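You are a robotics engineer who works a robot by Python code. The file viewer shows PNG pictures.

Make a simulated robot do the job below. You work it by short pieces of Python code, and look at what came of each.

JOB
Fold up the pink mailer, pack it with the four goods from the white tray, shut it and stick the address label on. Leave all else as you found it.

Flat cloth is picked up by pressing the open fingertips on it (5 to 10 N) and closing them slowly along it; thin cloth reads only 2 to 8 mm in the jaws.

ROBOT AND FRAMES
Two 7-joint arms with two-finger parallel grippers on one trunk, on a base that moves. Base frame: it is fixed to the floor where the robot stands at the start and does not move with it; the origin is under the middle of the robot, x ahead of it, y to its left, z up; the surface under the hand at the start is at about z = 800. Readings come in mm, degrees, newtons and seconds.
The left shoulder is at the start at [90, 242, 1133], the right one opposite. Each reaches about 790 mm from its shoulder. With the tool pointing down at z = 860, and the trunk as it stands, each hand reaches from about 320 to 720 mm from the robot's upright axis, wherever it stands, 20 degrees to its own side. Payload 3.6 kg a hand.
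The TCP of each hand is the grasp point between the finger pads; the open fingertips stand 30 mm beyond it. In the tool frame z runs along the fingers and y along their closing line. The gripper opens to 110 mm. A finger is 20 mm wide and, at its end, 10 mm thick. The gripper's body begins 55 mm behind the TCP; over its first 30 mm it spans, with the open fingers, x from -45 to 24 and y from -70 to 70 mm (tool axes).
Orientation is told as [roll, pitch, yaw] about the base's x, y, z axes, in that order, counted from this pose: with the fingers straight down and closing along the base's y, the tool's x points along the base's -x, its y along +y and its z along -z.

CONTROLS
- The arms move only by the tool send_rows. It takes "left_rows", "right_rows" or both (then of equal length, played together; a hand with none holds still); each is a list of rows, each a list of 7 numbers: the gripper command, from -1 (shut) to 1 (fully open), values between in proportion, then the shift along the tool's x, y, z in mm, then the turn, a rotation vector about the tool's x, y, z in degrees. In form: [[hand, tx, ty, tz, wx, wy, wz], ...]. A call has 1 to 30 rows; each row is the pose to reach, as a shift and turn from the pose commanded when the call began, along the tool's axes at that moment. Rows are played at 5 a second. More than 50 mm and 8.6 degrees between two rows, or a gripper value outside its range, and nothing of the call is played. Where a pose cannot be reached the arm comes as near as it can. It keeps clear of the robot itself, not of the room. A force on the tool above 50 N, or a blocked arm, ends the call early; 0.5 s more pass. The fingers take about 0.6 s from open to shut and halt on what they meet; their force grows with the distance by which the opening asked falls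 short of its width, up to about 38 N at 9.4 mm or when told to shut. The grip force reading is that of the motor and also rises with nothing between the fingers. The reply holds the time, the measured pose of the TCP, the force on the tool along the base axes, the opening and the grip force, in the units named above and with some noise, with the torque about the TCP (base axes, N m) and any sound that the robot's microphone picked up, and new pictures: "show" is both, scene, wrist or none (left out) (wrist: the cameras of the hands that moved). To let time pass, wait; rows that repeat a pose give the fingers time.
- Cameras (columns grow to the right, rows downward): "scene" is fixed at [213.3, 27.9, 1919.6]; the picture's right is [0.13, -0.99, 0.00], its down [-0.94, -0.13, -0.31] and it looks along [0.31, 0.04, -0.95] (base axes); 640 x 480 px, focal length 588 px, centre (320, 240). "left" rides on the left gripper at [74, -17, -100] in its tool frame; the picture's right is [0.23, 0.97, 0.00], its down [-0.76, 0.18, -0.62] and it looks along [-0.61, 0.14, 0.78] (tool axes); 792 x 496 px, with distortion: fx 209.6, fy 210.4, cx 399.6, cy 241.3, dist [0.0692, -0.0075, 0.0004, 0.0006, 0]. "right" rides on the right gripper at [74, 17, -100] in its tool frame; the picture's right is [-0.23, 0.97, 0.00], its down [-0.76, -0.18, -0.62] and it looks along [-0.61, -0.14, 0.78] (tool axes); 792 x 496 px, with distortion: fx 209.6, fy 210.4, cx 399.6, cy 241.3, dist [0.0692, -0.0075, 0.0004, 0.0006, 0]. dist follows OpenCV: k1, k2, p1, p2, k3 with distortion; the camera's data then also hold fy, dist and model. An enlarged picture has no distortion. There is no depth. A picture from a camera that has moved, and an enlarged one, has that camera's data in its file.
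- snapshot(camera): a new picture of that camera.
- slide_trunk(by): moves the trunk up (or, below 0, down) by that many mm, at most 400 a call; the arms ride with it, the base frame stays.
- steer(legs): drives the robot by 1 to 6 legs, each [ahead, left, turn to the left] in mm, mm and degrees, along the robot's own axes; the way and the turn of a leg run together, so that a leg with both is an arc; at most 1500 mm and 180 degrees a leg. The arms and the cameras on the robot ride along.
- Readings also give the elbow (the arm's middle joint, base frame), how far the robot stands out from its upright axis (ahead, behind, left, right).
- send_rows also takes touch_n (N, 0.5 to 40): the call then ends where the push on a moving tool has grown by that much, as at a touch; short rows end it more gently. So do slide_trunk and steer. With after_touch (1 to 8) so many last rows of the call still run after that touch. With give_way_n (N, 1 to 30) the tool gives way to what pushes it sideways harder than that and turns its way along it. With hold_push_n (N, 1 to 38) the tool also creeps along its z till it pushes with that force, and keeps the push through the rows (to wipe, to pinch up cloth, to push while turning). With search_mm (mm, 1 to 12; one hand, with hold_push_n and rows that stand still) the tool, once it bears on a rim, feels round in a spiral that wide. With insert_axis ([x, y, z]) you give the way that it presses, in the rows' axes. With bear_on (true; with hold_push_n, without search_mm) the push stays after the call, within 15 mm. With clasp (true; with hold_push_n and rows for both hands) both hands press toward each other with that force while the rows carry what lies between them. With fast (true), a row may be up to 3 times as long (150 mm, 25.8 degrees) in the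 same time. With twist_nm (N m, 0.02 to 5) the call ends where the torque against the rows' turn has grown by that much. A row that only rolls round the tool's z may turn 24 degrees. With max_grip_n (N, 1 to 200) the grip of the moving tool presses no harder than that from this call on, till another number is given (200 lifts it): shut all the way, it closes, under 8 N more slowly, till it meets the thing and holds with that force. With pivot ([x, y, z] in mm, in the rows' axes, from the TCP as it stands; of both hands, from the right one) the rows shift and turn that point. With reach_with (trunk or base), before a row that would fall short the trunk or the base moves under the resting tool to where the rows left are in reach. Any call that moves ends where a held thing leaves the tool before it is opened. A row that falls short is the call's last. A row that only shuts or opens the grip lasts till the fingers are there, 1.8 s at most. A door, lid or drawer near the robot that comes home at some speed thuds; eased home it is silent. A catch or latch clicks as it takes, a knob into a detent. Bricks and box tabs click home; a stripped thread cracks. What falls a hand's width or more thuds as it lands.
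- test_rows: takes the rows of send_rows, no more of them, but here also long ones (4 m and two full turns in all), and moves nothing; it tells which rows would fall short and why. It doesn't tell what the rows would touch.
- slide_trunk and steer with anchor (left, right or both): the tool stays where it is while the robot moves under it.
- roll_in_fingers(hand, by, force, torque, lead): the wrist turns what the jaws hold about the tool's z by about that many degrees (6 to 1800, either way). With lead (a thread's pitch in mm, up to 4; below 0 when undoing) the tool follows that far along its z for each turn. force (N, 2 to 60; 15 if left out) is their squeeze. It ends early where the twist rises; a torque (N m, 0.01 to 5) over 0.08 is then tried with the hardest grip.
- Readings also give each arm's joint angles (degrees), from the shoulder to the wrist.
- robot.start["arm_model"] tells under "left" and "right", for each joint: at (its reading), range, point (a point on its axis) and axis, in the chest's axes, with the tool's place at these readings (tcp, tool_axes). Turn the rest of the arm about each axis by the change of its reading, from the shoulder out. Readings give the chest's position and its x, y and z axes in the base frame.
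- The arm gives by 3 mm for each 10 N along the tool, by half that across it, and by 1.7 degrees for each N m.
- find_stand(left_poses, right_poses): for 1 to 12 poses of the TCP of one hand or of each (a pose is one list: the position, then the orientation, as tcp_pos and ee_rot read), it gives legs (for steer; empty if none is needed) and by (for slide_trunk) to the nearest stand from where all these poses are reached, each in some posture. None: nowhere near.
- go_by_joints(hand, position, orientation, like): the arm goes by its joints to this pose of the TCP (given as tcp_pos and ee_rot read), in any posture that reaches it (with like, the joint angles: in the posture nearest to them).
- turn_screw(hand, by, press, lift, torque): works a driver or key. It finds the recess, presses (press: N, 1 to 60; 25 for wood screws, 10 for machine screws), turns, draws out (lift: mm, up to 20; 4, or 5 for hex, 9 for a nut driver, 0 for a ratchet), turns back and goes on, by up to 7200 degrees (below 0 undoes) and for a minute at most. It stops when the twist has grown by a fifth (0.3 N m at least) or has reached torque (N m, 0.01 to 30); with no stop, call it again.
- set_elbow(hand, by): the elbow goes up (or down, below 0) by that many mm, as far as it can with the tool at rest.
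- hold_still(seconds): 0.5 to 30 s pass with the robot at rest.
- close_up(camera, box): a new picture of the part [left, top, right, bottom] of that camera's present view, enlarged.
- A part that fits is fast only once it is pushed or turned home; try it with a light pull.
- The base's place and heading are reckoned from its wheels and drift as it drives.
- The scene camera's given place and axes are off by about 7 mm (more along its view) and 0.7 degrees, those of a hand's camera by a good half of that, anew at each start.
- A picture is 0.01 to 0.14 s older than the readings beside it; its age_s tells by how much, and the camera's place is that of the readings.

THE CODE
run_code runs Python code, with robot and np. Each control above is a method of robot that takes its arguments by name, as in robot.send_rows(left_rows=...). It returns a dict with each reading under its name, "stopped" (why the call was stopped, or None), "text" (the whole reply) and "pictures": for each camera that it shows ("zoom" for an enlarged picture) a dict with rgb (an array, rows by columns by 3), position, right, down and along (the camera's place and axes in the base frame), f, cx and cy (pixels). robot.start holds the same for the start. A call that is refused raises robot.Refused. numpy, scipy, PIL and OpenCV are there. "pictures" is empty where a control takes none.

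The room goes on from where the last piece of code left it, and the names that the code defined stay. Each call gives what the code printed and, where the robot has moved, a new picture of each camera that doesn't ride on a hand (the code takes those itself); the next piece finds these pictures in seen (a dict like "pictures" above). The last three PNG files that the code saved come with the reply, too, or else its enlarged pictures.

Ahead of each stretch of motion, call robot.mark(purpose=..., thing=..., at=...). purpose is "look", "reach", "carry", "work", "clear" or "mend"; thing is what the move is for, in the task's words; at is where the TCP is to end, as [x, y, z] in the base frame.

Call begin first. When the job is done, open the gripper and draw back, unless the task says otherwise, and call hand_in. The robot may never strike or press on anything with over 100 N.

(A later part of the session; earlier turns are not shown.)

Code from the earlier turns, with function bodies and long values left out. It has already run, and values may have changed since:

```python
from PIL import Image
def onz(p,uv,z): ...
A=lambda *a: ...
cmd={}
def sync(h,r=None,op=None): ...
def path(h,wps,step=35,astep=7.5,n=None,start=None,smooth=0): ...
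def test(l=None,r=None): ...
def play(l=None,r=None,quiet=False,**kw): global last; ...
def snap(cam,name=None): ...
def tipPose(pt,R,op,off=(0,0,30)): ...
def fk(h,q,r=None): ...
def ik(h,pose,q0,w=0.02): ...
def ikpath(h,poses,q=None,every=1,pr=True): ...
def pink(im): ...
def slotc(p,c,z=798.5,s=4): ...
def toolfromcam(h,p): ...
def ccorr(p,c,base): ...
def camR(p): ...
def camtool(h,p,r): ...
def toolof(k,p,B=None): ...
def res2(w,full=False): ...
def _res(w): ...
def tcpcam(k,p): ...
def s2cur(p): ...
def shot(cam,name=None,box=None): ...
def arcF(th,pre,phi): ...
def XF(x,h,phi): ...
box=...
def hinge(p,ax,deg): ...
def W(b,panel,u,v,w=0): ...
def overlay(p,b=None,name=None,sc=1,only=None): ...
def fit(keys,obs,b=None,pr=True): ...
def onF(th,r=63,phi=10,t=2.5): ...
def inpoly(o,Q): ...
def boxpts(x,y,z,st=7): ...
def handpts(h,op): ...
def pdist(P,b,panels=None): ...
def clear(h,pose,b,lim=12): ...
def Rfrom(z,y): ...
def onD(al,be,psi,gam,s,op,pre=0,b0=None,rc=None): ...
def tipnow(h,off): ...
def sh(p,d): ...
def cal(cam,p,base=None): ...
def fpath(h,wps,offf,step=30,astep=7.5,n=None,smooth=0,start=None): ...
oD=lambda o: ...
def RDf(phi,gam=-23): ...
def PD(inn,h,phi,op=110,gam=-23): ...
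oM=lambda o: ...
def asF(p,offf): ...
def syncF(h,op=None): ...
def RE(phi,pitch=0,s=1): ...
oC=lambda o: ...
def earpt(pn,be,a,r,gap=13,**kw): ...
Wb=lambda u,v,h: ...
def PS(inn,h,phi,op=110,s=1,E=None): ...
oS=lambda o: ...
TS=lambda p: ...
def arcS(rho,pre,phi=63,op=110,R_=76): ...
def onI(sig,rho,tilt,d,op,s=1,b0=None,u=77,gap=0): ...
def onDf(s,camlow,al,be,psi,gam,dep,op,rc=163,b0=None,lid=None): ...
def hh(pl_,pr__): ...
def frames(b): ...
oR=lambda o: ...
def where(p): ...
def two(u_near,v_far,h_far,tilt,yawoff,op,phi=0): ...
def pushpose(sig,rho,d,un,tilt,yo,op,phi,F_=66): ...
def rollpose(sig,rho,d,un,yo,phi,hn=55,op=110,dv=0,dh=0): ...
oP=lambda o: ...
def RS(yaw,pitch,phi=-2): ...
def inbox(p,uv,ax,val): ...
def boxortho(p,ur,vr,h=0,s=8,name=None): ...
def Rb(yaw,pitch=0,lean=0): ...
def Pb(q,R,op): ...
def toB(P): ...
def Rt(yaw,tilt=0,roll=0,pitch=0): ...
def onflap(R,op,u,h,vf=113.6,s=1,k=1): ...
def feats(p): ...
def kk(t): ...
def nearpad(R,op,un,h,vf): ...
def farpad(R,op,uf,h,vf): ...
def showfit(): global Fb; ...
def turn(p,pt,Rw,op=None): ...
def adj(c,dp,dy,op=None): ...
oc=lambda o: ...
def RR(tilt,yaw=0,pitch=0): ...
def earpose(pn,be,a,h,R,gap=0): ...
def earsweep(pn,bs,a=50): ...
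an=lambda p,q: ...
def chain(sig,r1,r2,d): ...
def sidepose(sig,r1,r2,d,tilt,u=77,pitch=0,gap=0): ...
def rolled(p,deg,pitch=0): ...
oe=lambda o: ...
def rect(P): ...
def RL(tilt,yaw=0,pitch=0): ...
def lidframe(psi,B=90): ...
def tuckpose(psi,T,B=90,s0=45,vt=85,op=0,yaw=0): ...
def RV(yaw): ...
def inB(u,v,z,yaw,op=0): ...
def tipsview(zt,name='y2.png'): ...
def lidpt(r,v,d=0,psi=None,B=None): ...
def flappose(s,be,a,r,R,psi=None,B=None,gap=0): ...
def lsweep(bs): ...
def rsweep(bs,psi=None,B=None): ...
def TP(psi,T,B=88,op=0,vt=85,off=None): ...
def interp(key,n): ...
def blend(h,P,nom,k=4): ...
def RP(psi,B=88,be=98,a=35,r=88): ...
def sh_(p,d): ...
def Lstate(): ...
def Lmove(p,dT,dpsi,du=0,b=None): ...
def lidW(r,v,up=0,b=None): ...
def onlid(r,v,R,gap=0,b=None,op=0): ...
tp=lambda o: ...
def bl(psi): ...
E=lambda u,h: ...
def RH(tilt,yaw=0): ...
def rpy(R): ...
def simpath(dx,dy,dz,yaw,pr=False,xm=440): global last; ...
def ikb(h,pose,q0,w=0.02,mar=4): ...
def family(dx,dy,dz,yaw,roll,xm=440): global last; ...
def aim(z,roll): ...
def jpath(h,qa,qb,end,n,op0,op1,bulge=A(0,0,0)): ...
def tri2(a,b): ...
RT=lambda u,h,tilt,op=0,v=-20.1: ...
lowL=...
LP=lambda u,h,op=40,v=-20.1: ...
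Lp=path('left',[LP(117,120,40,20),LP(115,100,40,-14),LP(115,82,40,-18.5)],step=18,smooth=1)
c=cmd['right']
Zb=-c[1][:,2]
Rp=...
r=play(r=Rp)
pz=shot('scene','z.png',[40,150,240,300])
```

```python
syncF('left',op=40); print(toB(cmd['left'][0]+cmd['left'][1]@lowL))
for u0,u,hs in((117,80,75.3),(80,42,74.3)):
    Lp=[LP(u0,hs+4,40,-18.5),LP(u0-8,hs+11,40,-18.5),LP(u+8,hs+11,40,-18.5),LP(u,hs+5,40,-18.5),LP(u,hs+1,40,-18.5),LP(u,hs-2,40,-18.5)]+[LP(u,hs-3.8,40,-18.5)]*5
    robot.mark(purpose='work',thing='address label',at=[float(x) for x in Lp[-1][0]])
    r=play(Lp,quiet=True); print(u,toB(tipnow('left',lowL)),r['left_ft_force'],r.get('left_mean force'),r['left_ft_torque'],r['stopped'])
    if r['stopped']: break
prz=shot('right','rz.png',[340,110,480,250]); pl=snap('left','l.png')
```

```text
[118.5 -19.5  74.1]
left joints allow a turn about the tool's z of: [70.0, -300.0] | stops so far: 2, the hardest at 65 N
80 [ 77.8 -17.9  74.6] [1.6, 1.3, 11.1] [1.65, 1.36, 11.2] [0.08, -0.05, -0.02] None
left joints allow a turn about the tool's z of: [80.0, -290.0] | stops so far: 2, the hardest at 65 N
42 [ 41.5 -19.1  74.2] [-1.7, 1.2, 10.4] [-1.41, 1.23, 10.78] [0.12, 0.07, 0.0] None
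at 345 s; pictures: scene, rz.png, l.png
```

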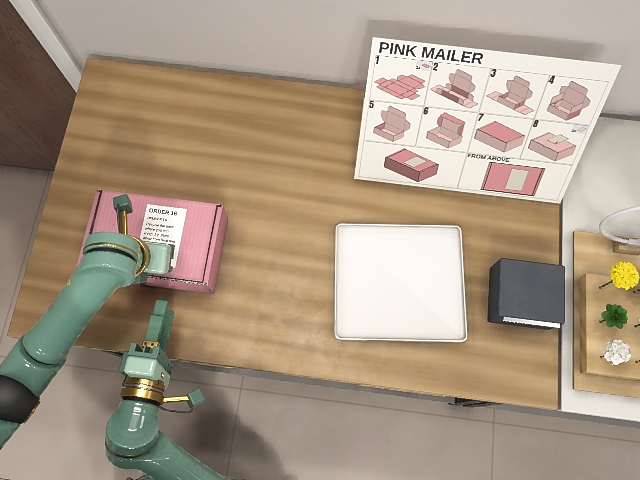

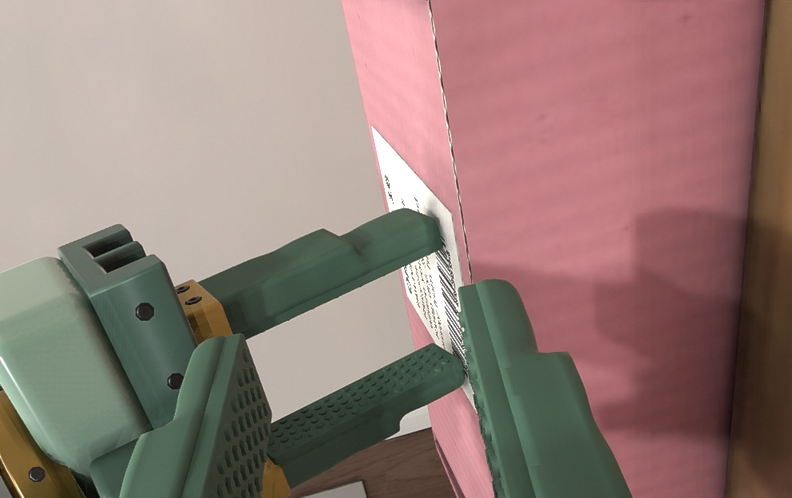

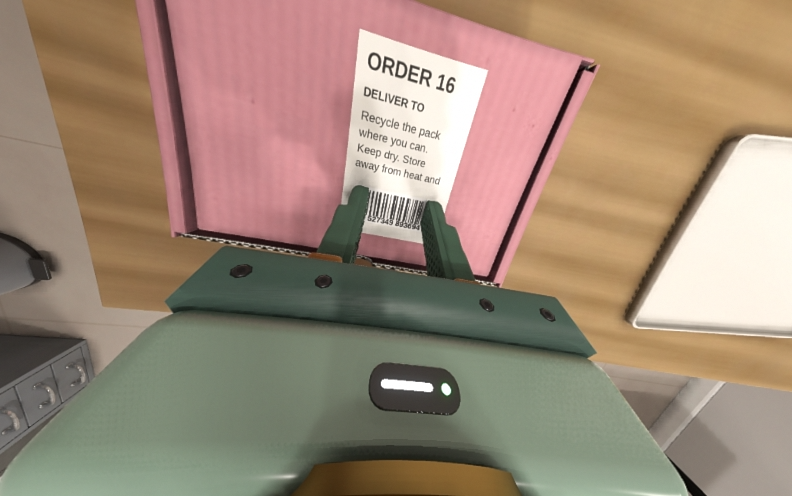

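```python
syncF('left',op=40); sync('right',op=40); c=cmd['left']; d=cmd['right']
Lp=path('left',[[c[0]+A(0,0,12),c[1],40],[c[0]+A(-4,10,45),c[1],55],[c[0]+A(-25,90,100),c[1],95],[c[0]+A(-60,200,120),c[1],110]],n=11,smooth=1)
Lp=[[c[0]+A(0,0,7),c[1],40]]+Lp
Rp=path('right',[[d[0]+A(-25,-120,10),d[1],110]],n=len(Lp))
print(min(hh(a,b) for a,b in zip(Lp,Rp)),clear('right',Rp[-1],box,25)); t=test(Lp,Rp)
if 'every row' in t['text']:
    robot.mark(purpose='clear',thing='pink mailer',at=[float(x) for x in Lp[-1][0]])
    r=play(Lp,Rp)
    pz=shot('scene','z.png',[40,150,240,300]); pr_=snap('right','r.png'); pl=snap('left','l.png')
```

```text
29 
every row is in reach
left joints allow a turn about the tool's z of: [100.0, -270.0] | right joints allow a turn about the tool's z of: [90.0, -290.0] | stops so far: 2, the hardest at 65 N
t 348.6 stopped: None
  left [ 410.2  563.3 1019.7] [  -0.2   19.6 -179.8] F [-0.8 -0.4 -1.2] T [-0.01, 0.01, 0.03] op 109.8 gf 0.1 J [  73   41  -41  105  114 -142  -81] el [ 167  733 1045]
  right [322.6 194.5 923.6] [-81.1  -0.3  90.4] F [-0.6  0.5  0.2] T [0.03, -0.01, 0.0] op 110.0 gf 0.1 J [ 15  20 -47 131 -24 -77 -14] el [-21 -29 841]
at 349 s; pictures: scene, z.png, r.png, l.png
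```

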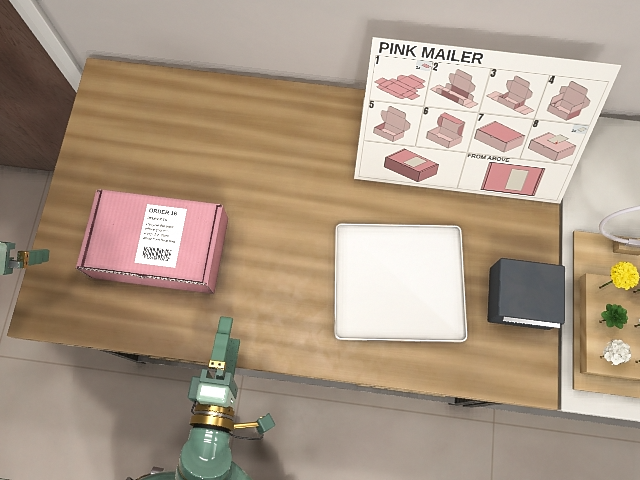

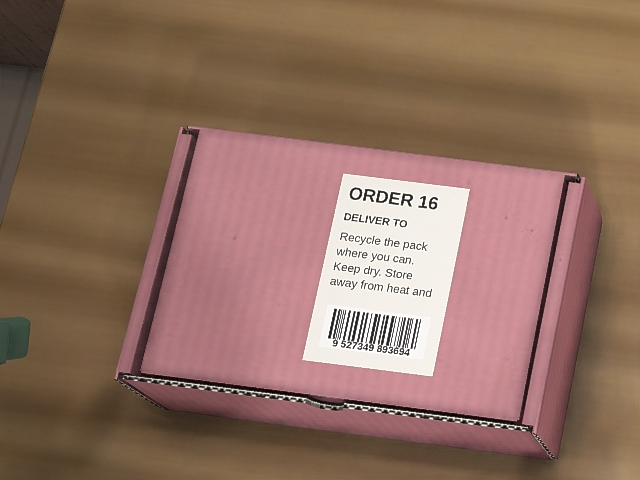

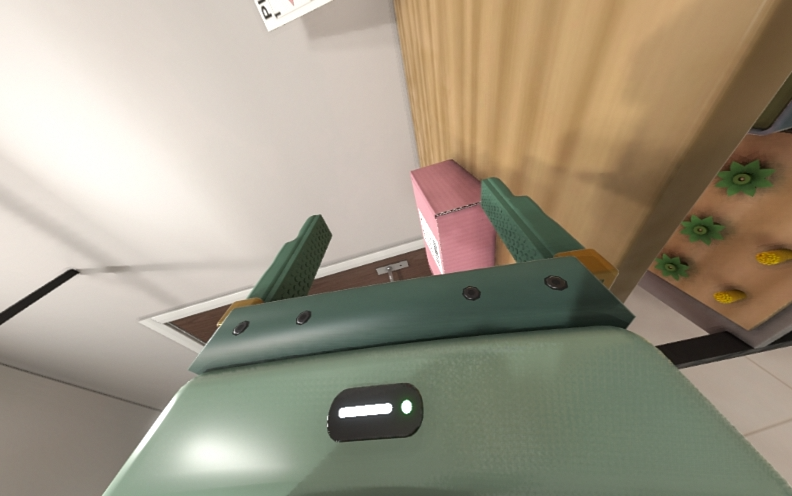

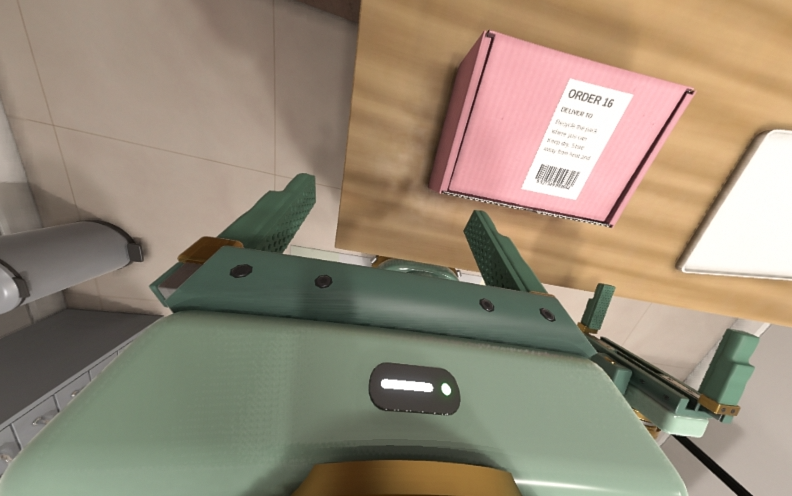

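```python
last=robot.hold_still(seconds=3); print(last['stopped'],[k for k in last if 'sound' in k])
pz=shot('scene','z.png',[60,180,245,305]); prz=shot('right','rz.png',[390,150,510,280]); 
pz0=shot('scene',None,[40,150,240,300])
C=np.array([toB(onz(pz0,s,800.7+h)) for s,h in(((343,174),76),((470,189),76),((433,376),73.5),((302,360),73.5))]); print(C,C.mean(0))
s0=np.asarray(robot.start['pictures']['scene']['rgb']).astype(np.uint8); s1=np.asarray(snap('scene')['rgb']).astype(np.uint8)
Image.fromarray(np.hstack([s0,s1])).save('cmp.png')
```

```text
None []
[[137.5  19.8  76. ]
 [138.  -56.5  76. ]
 [ 23.7 -57.2  73.5]
 [ 23.3  19.3  73.5]] [ 80.6 -18.7  74.8]
at 352 s; pictures: scene, z.png, rz.png, cmp.png
```

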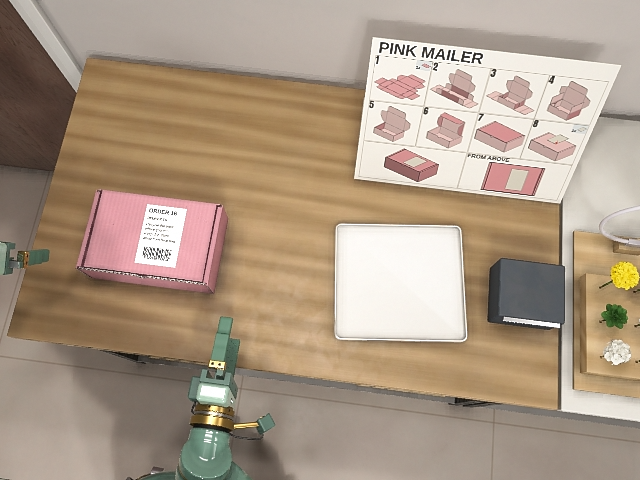

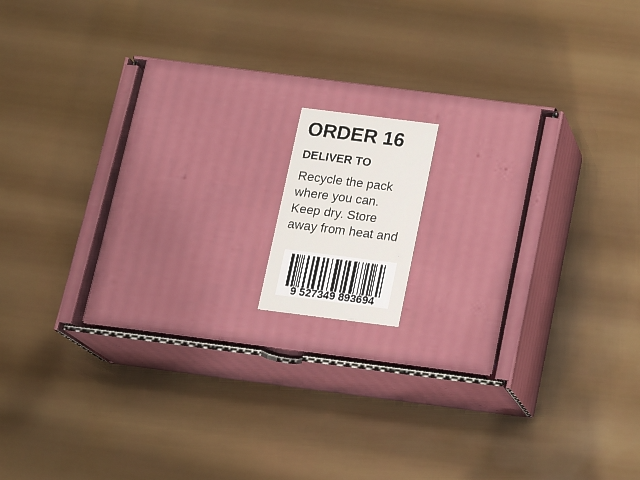

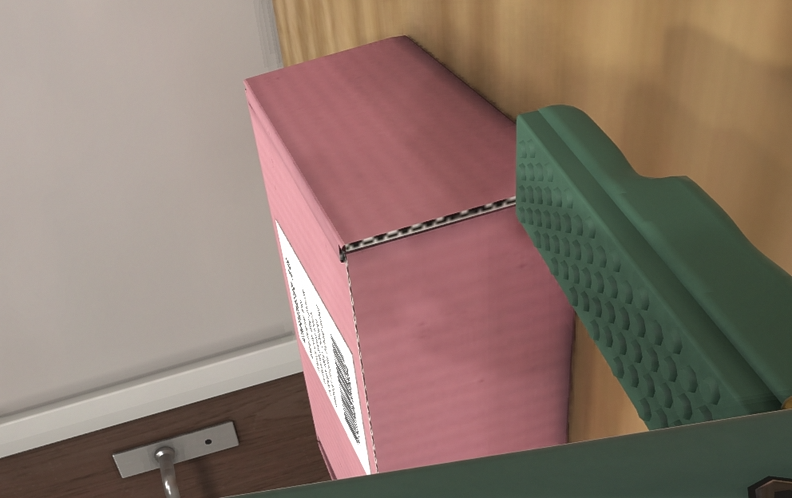

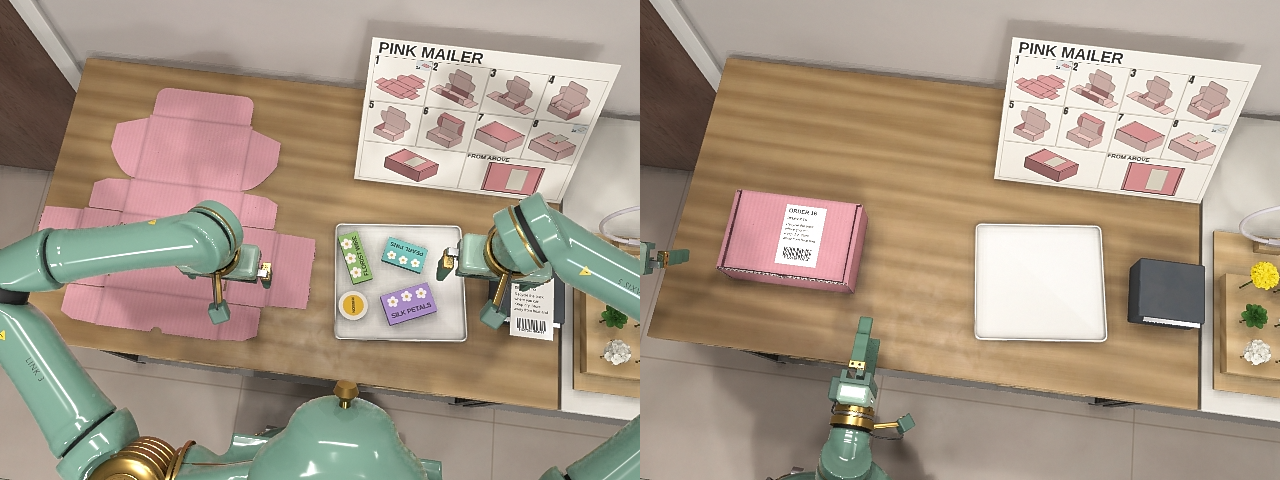

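Request:
hand_in()

```text
Handed in.
```

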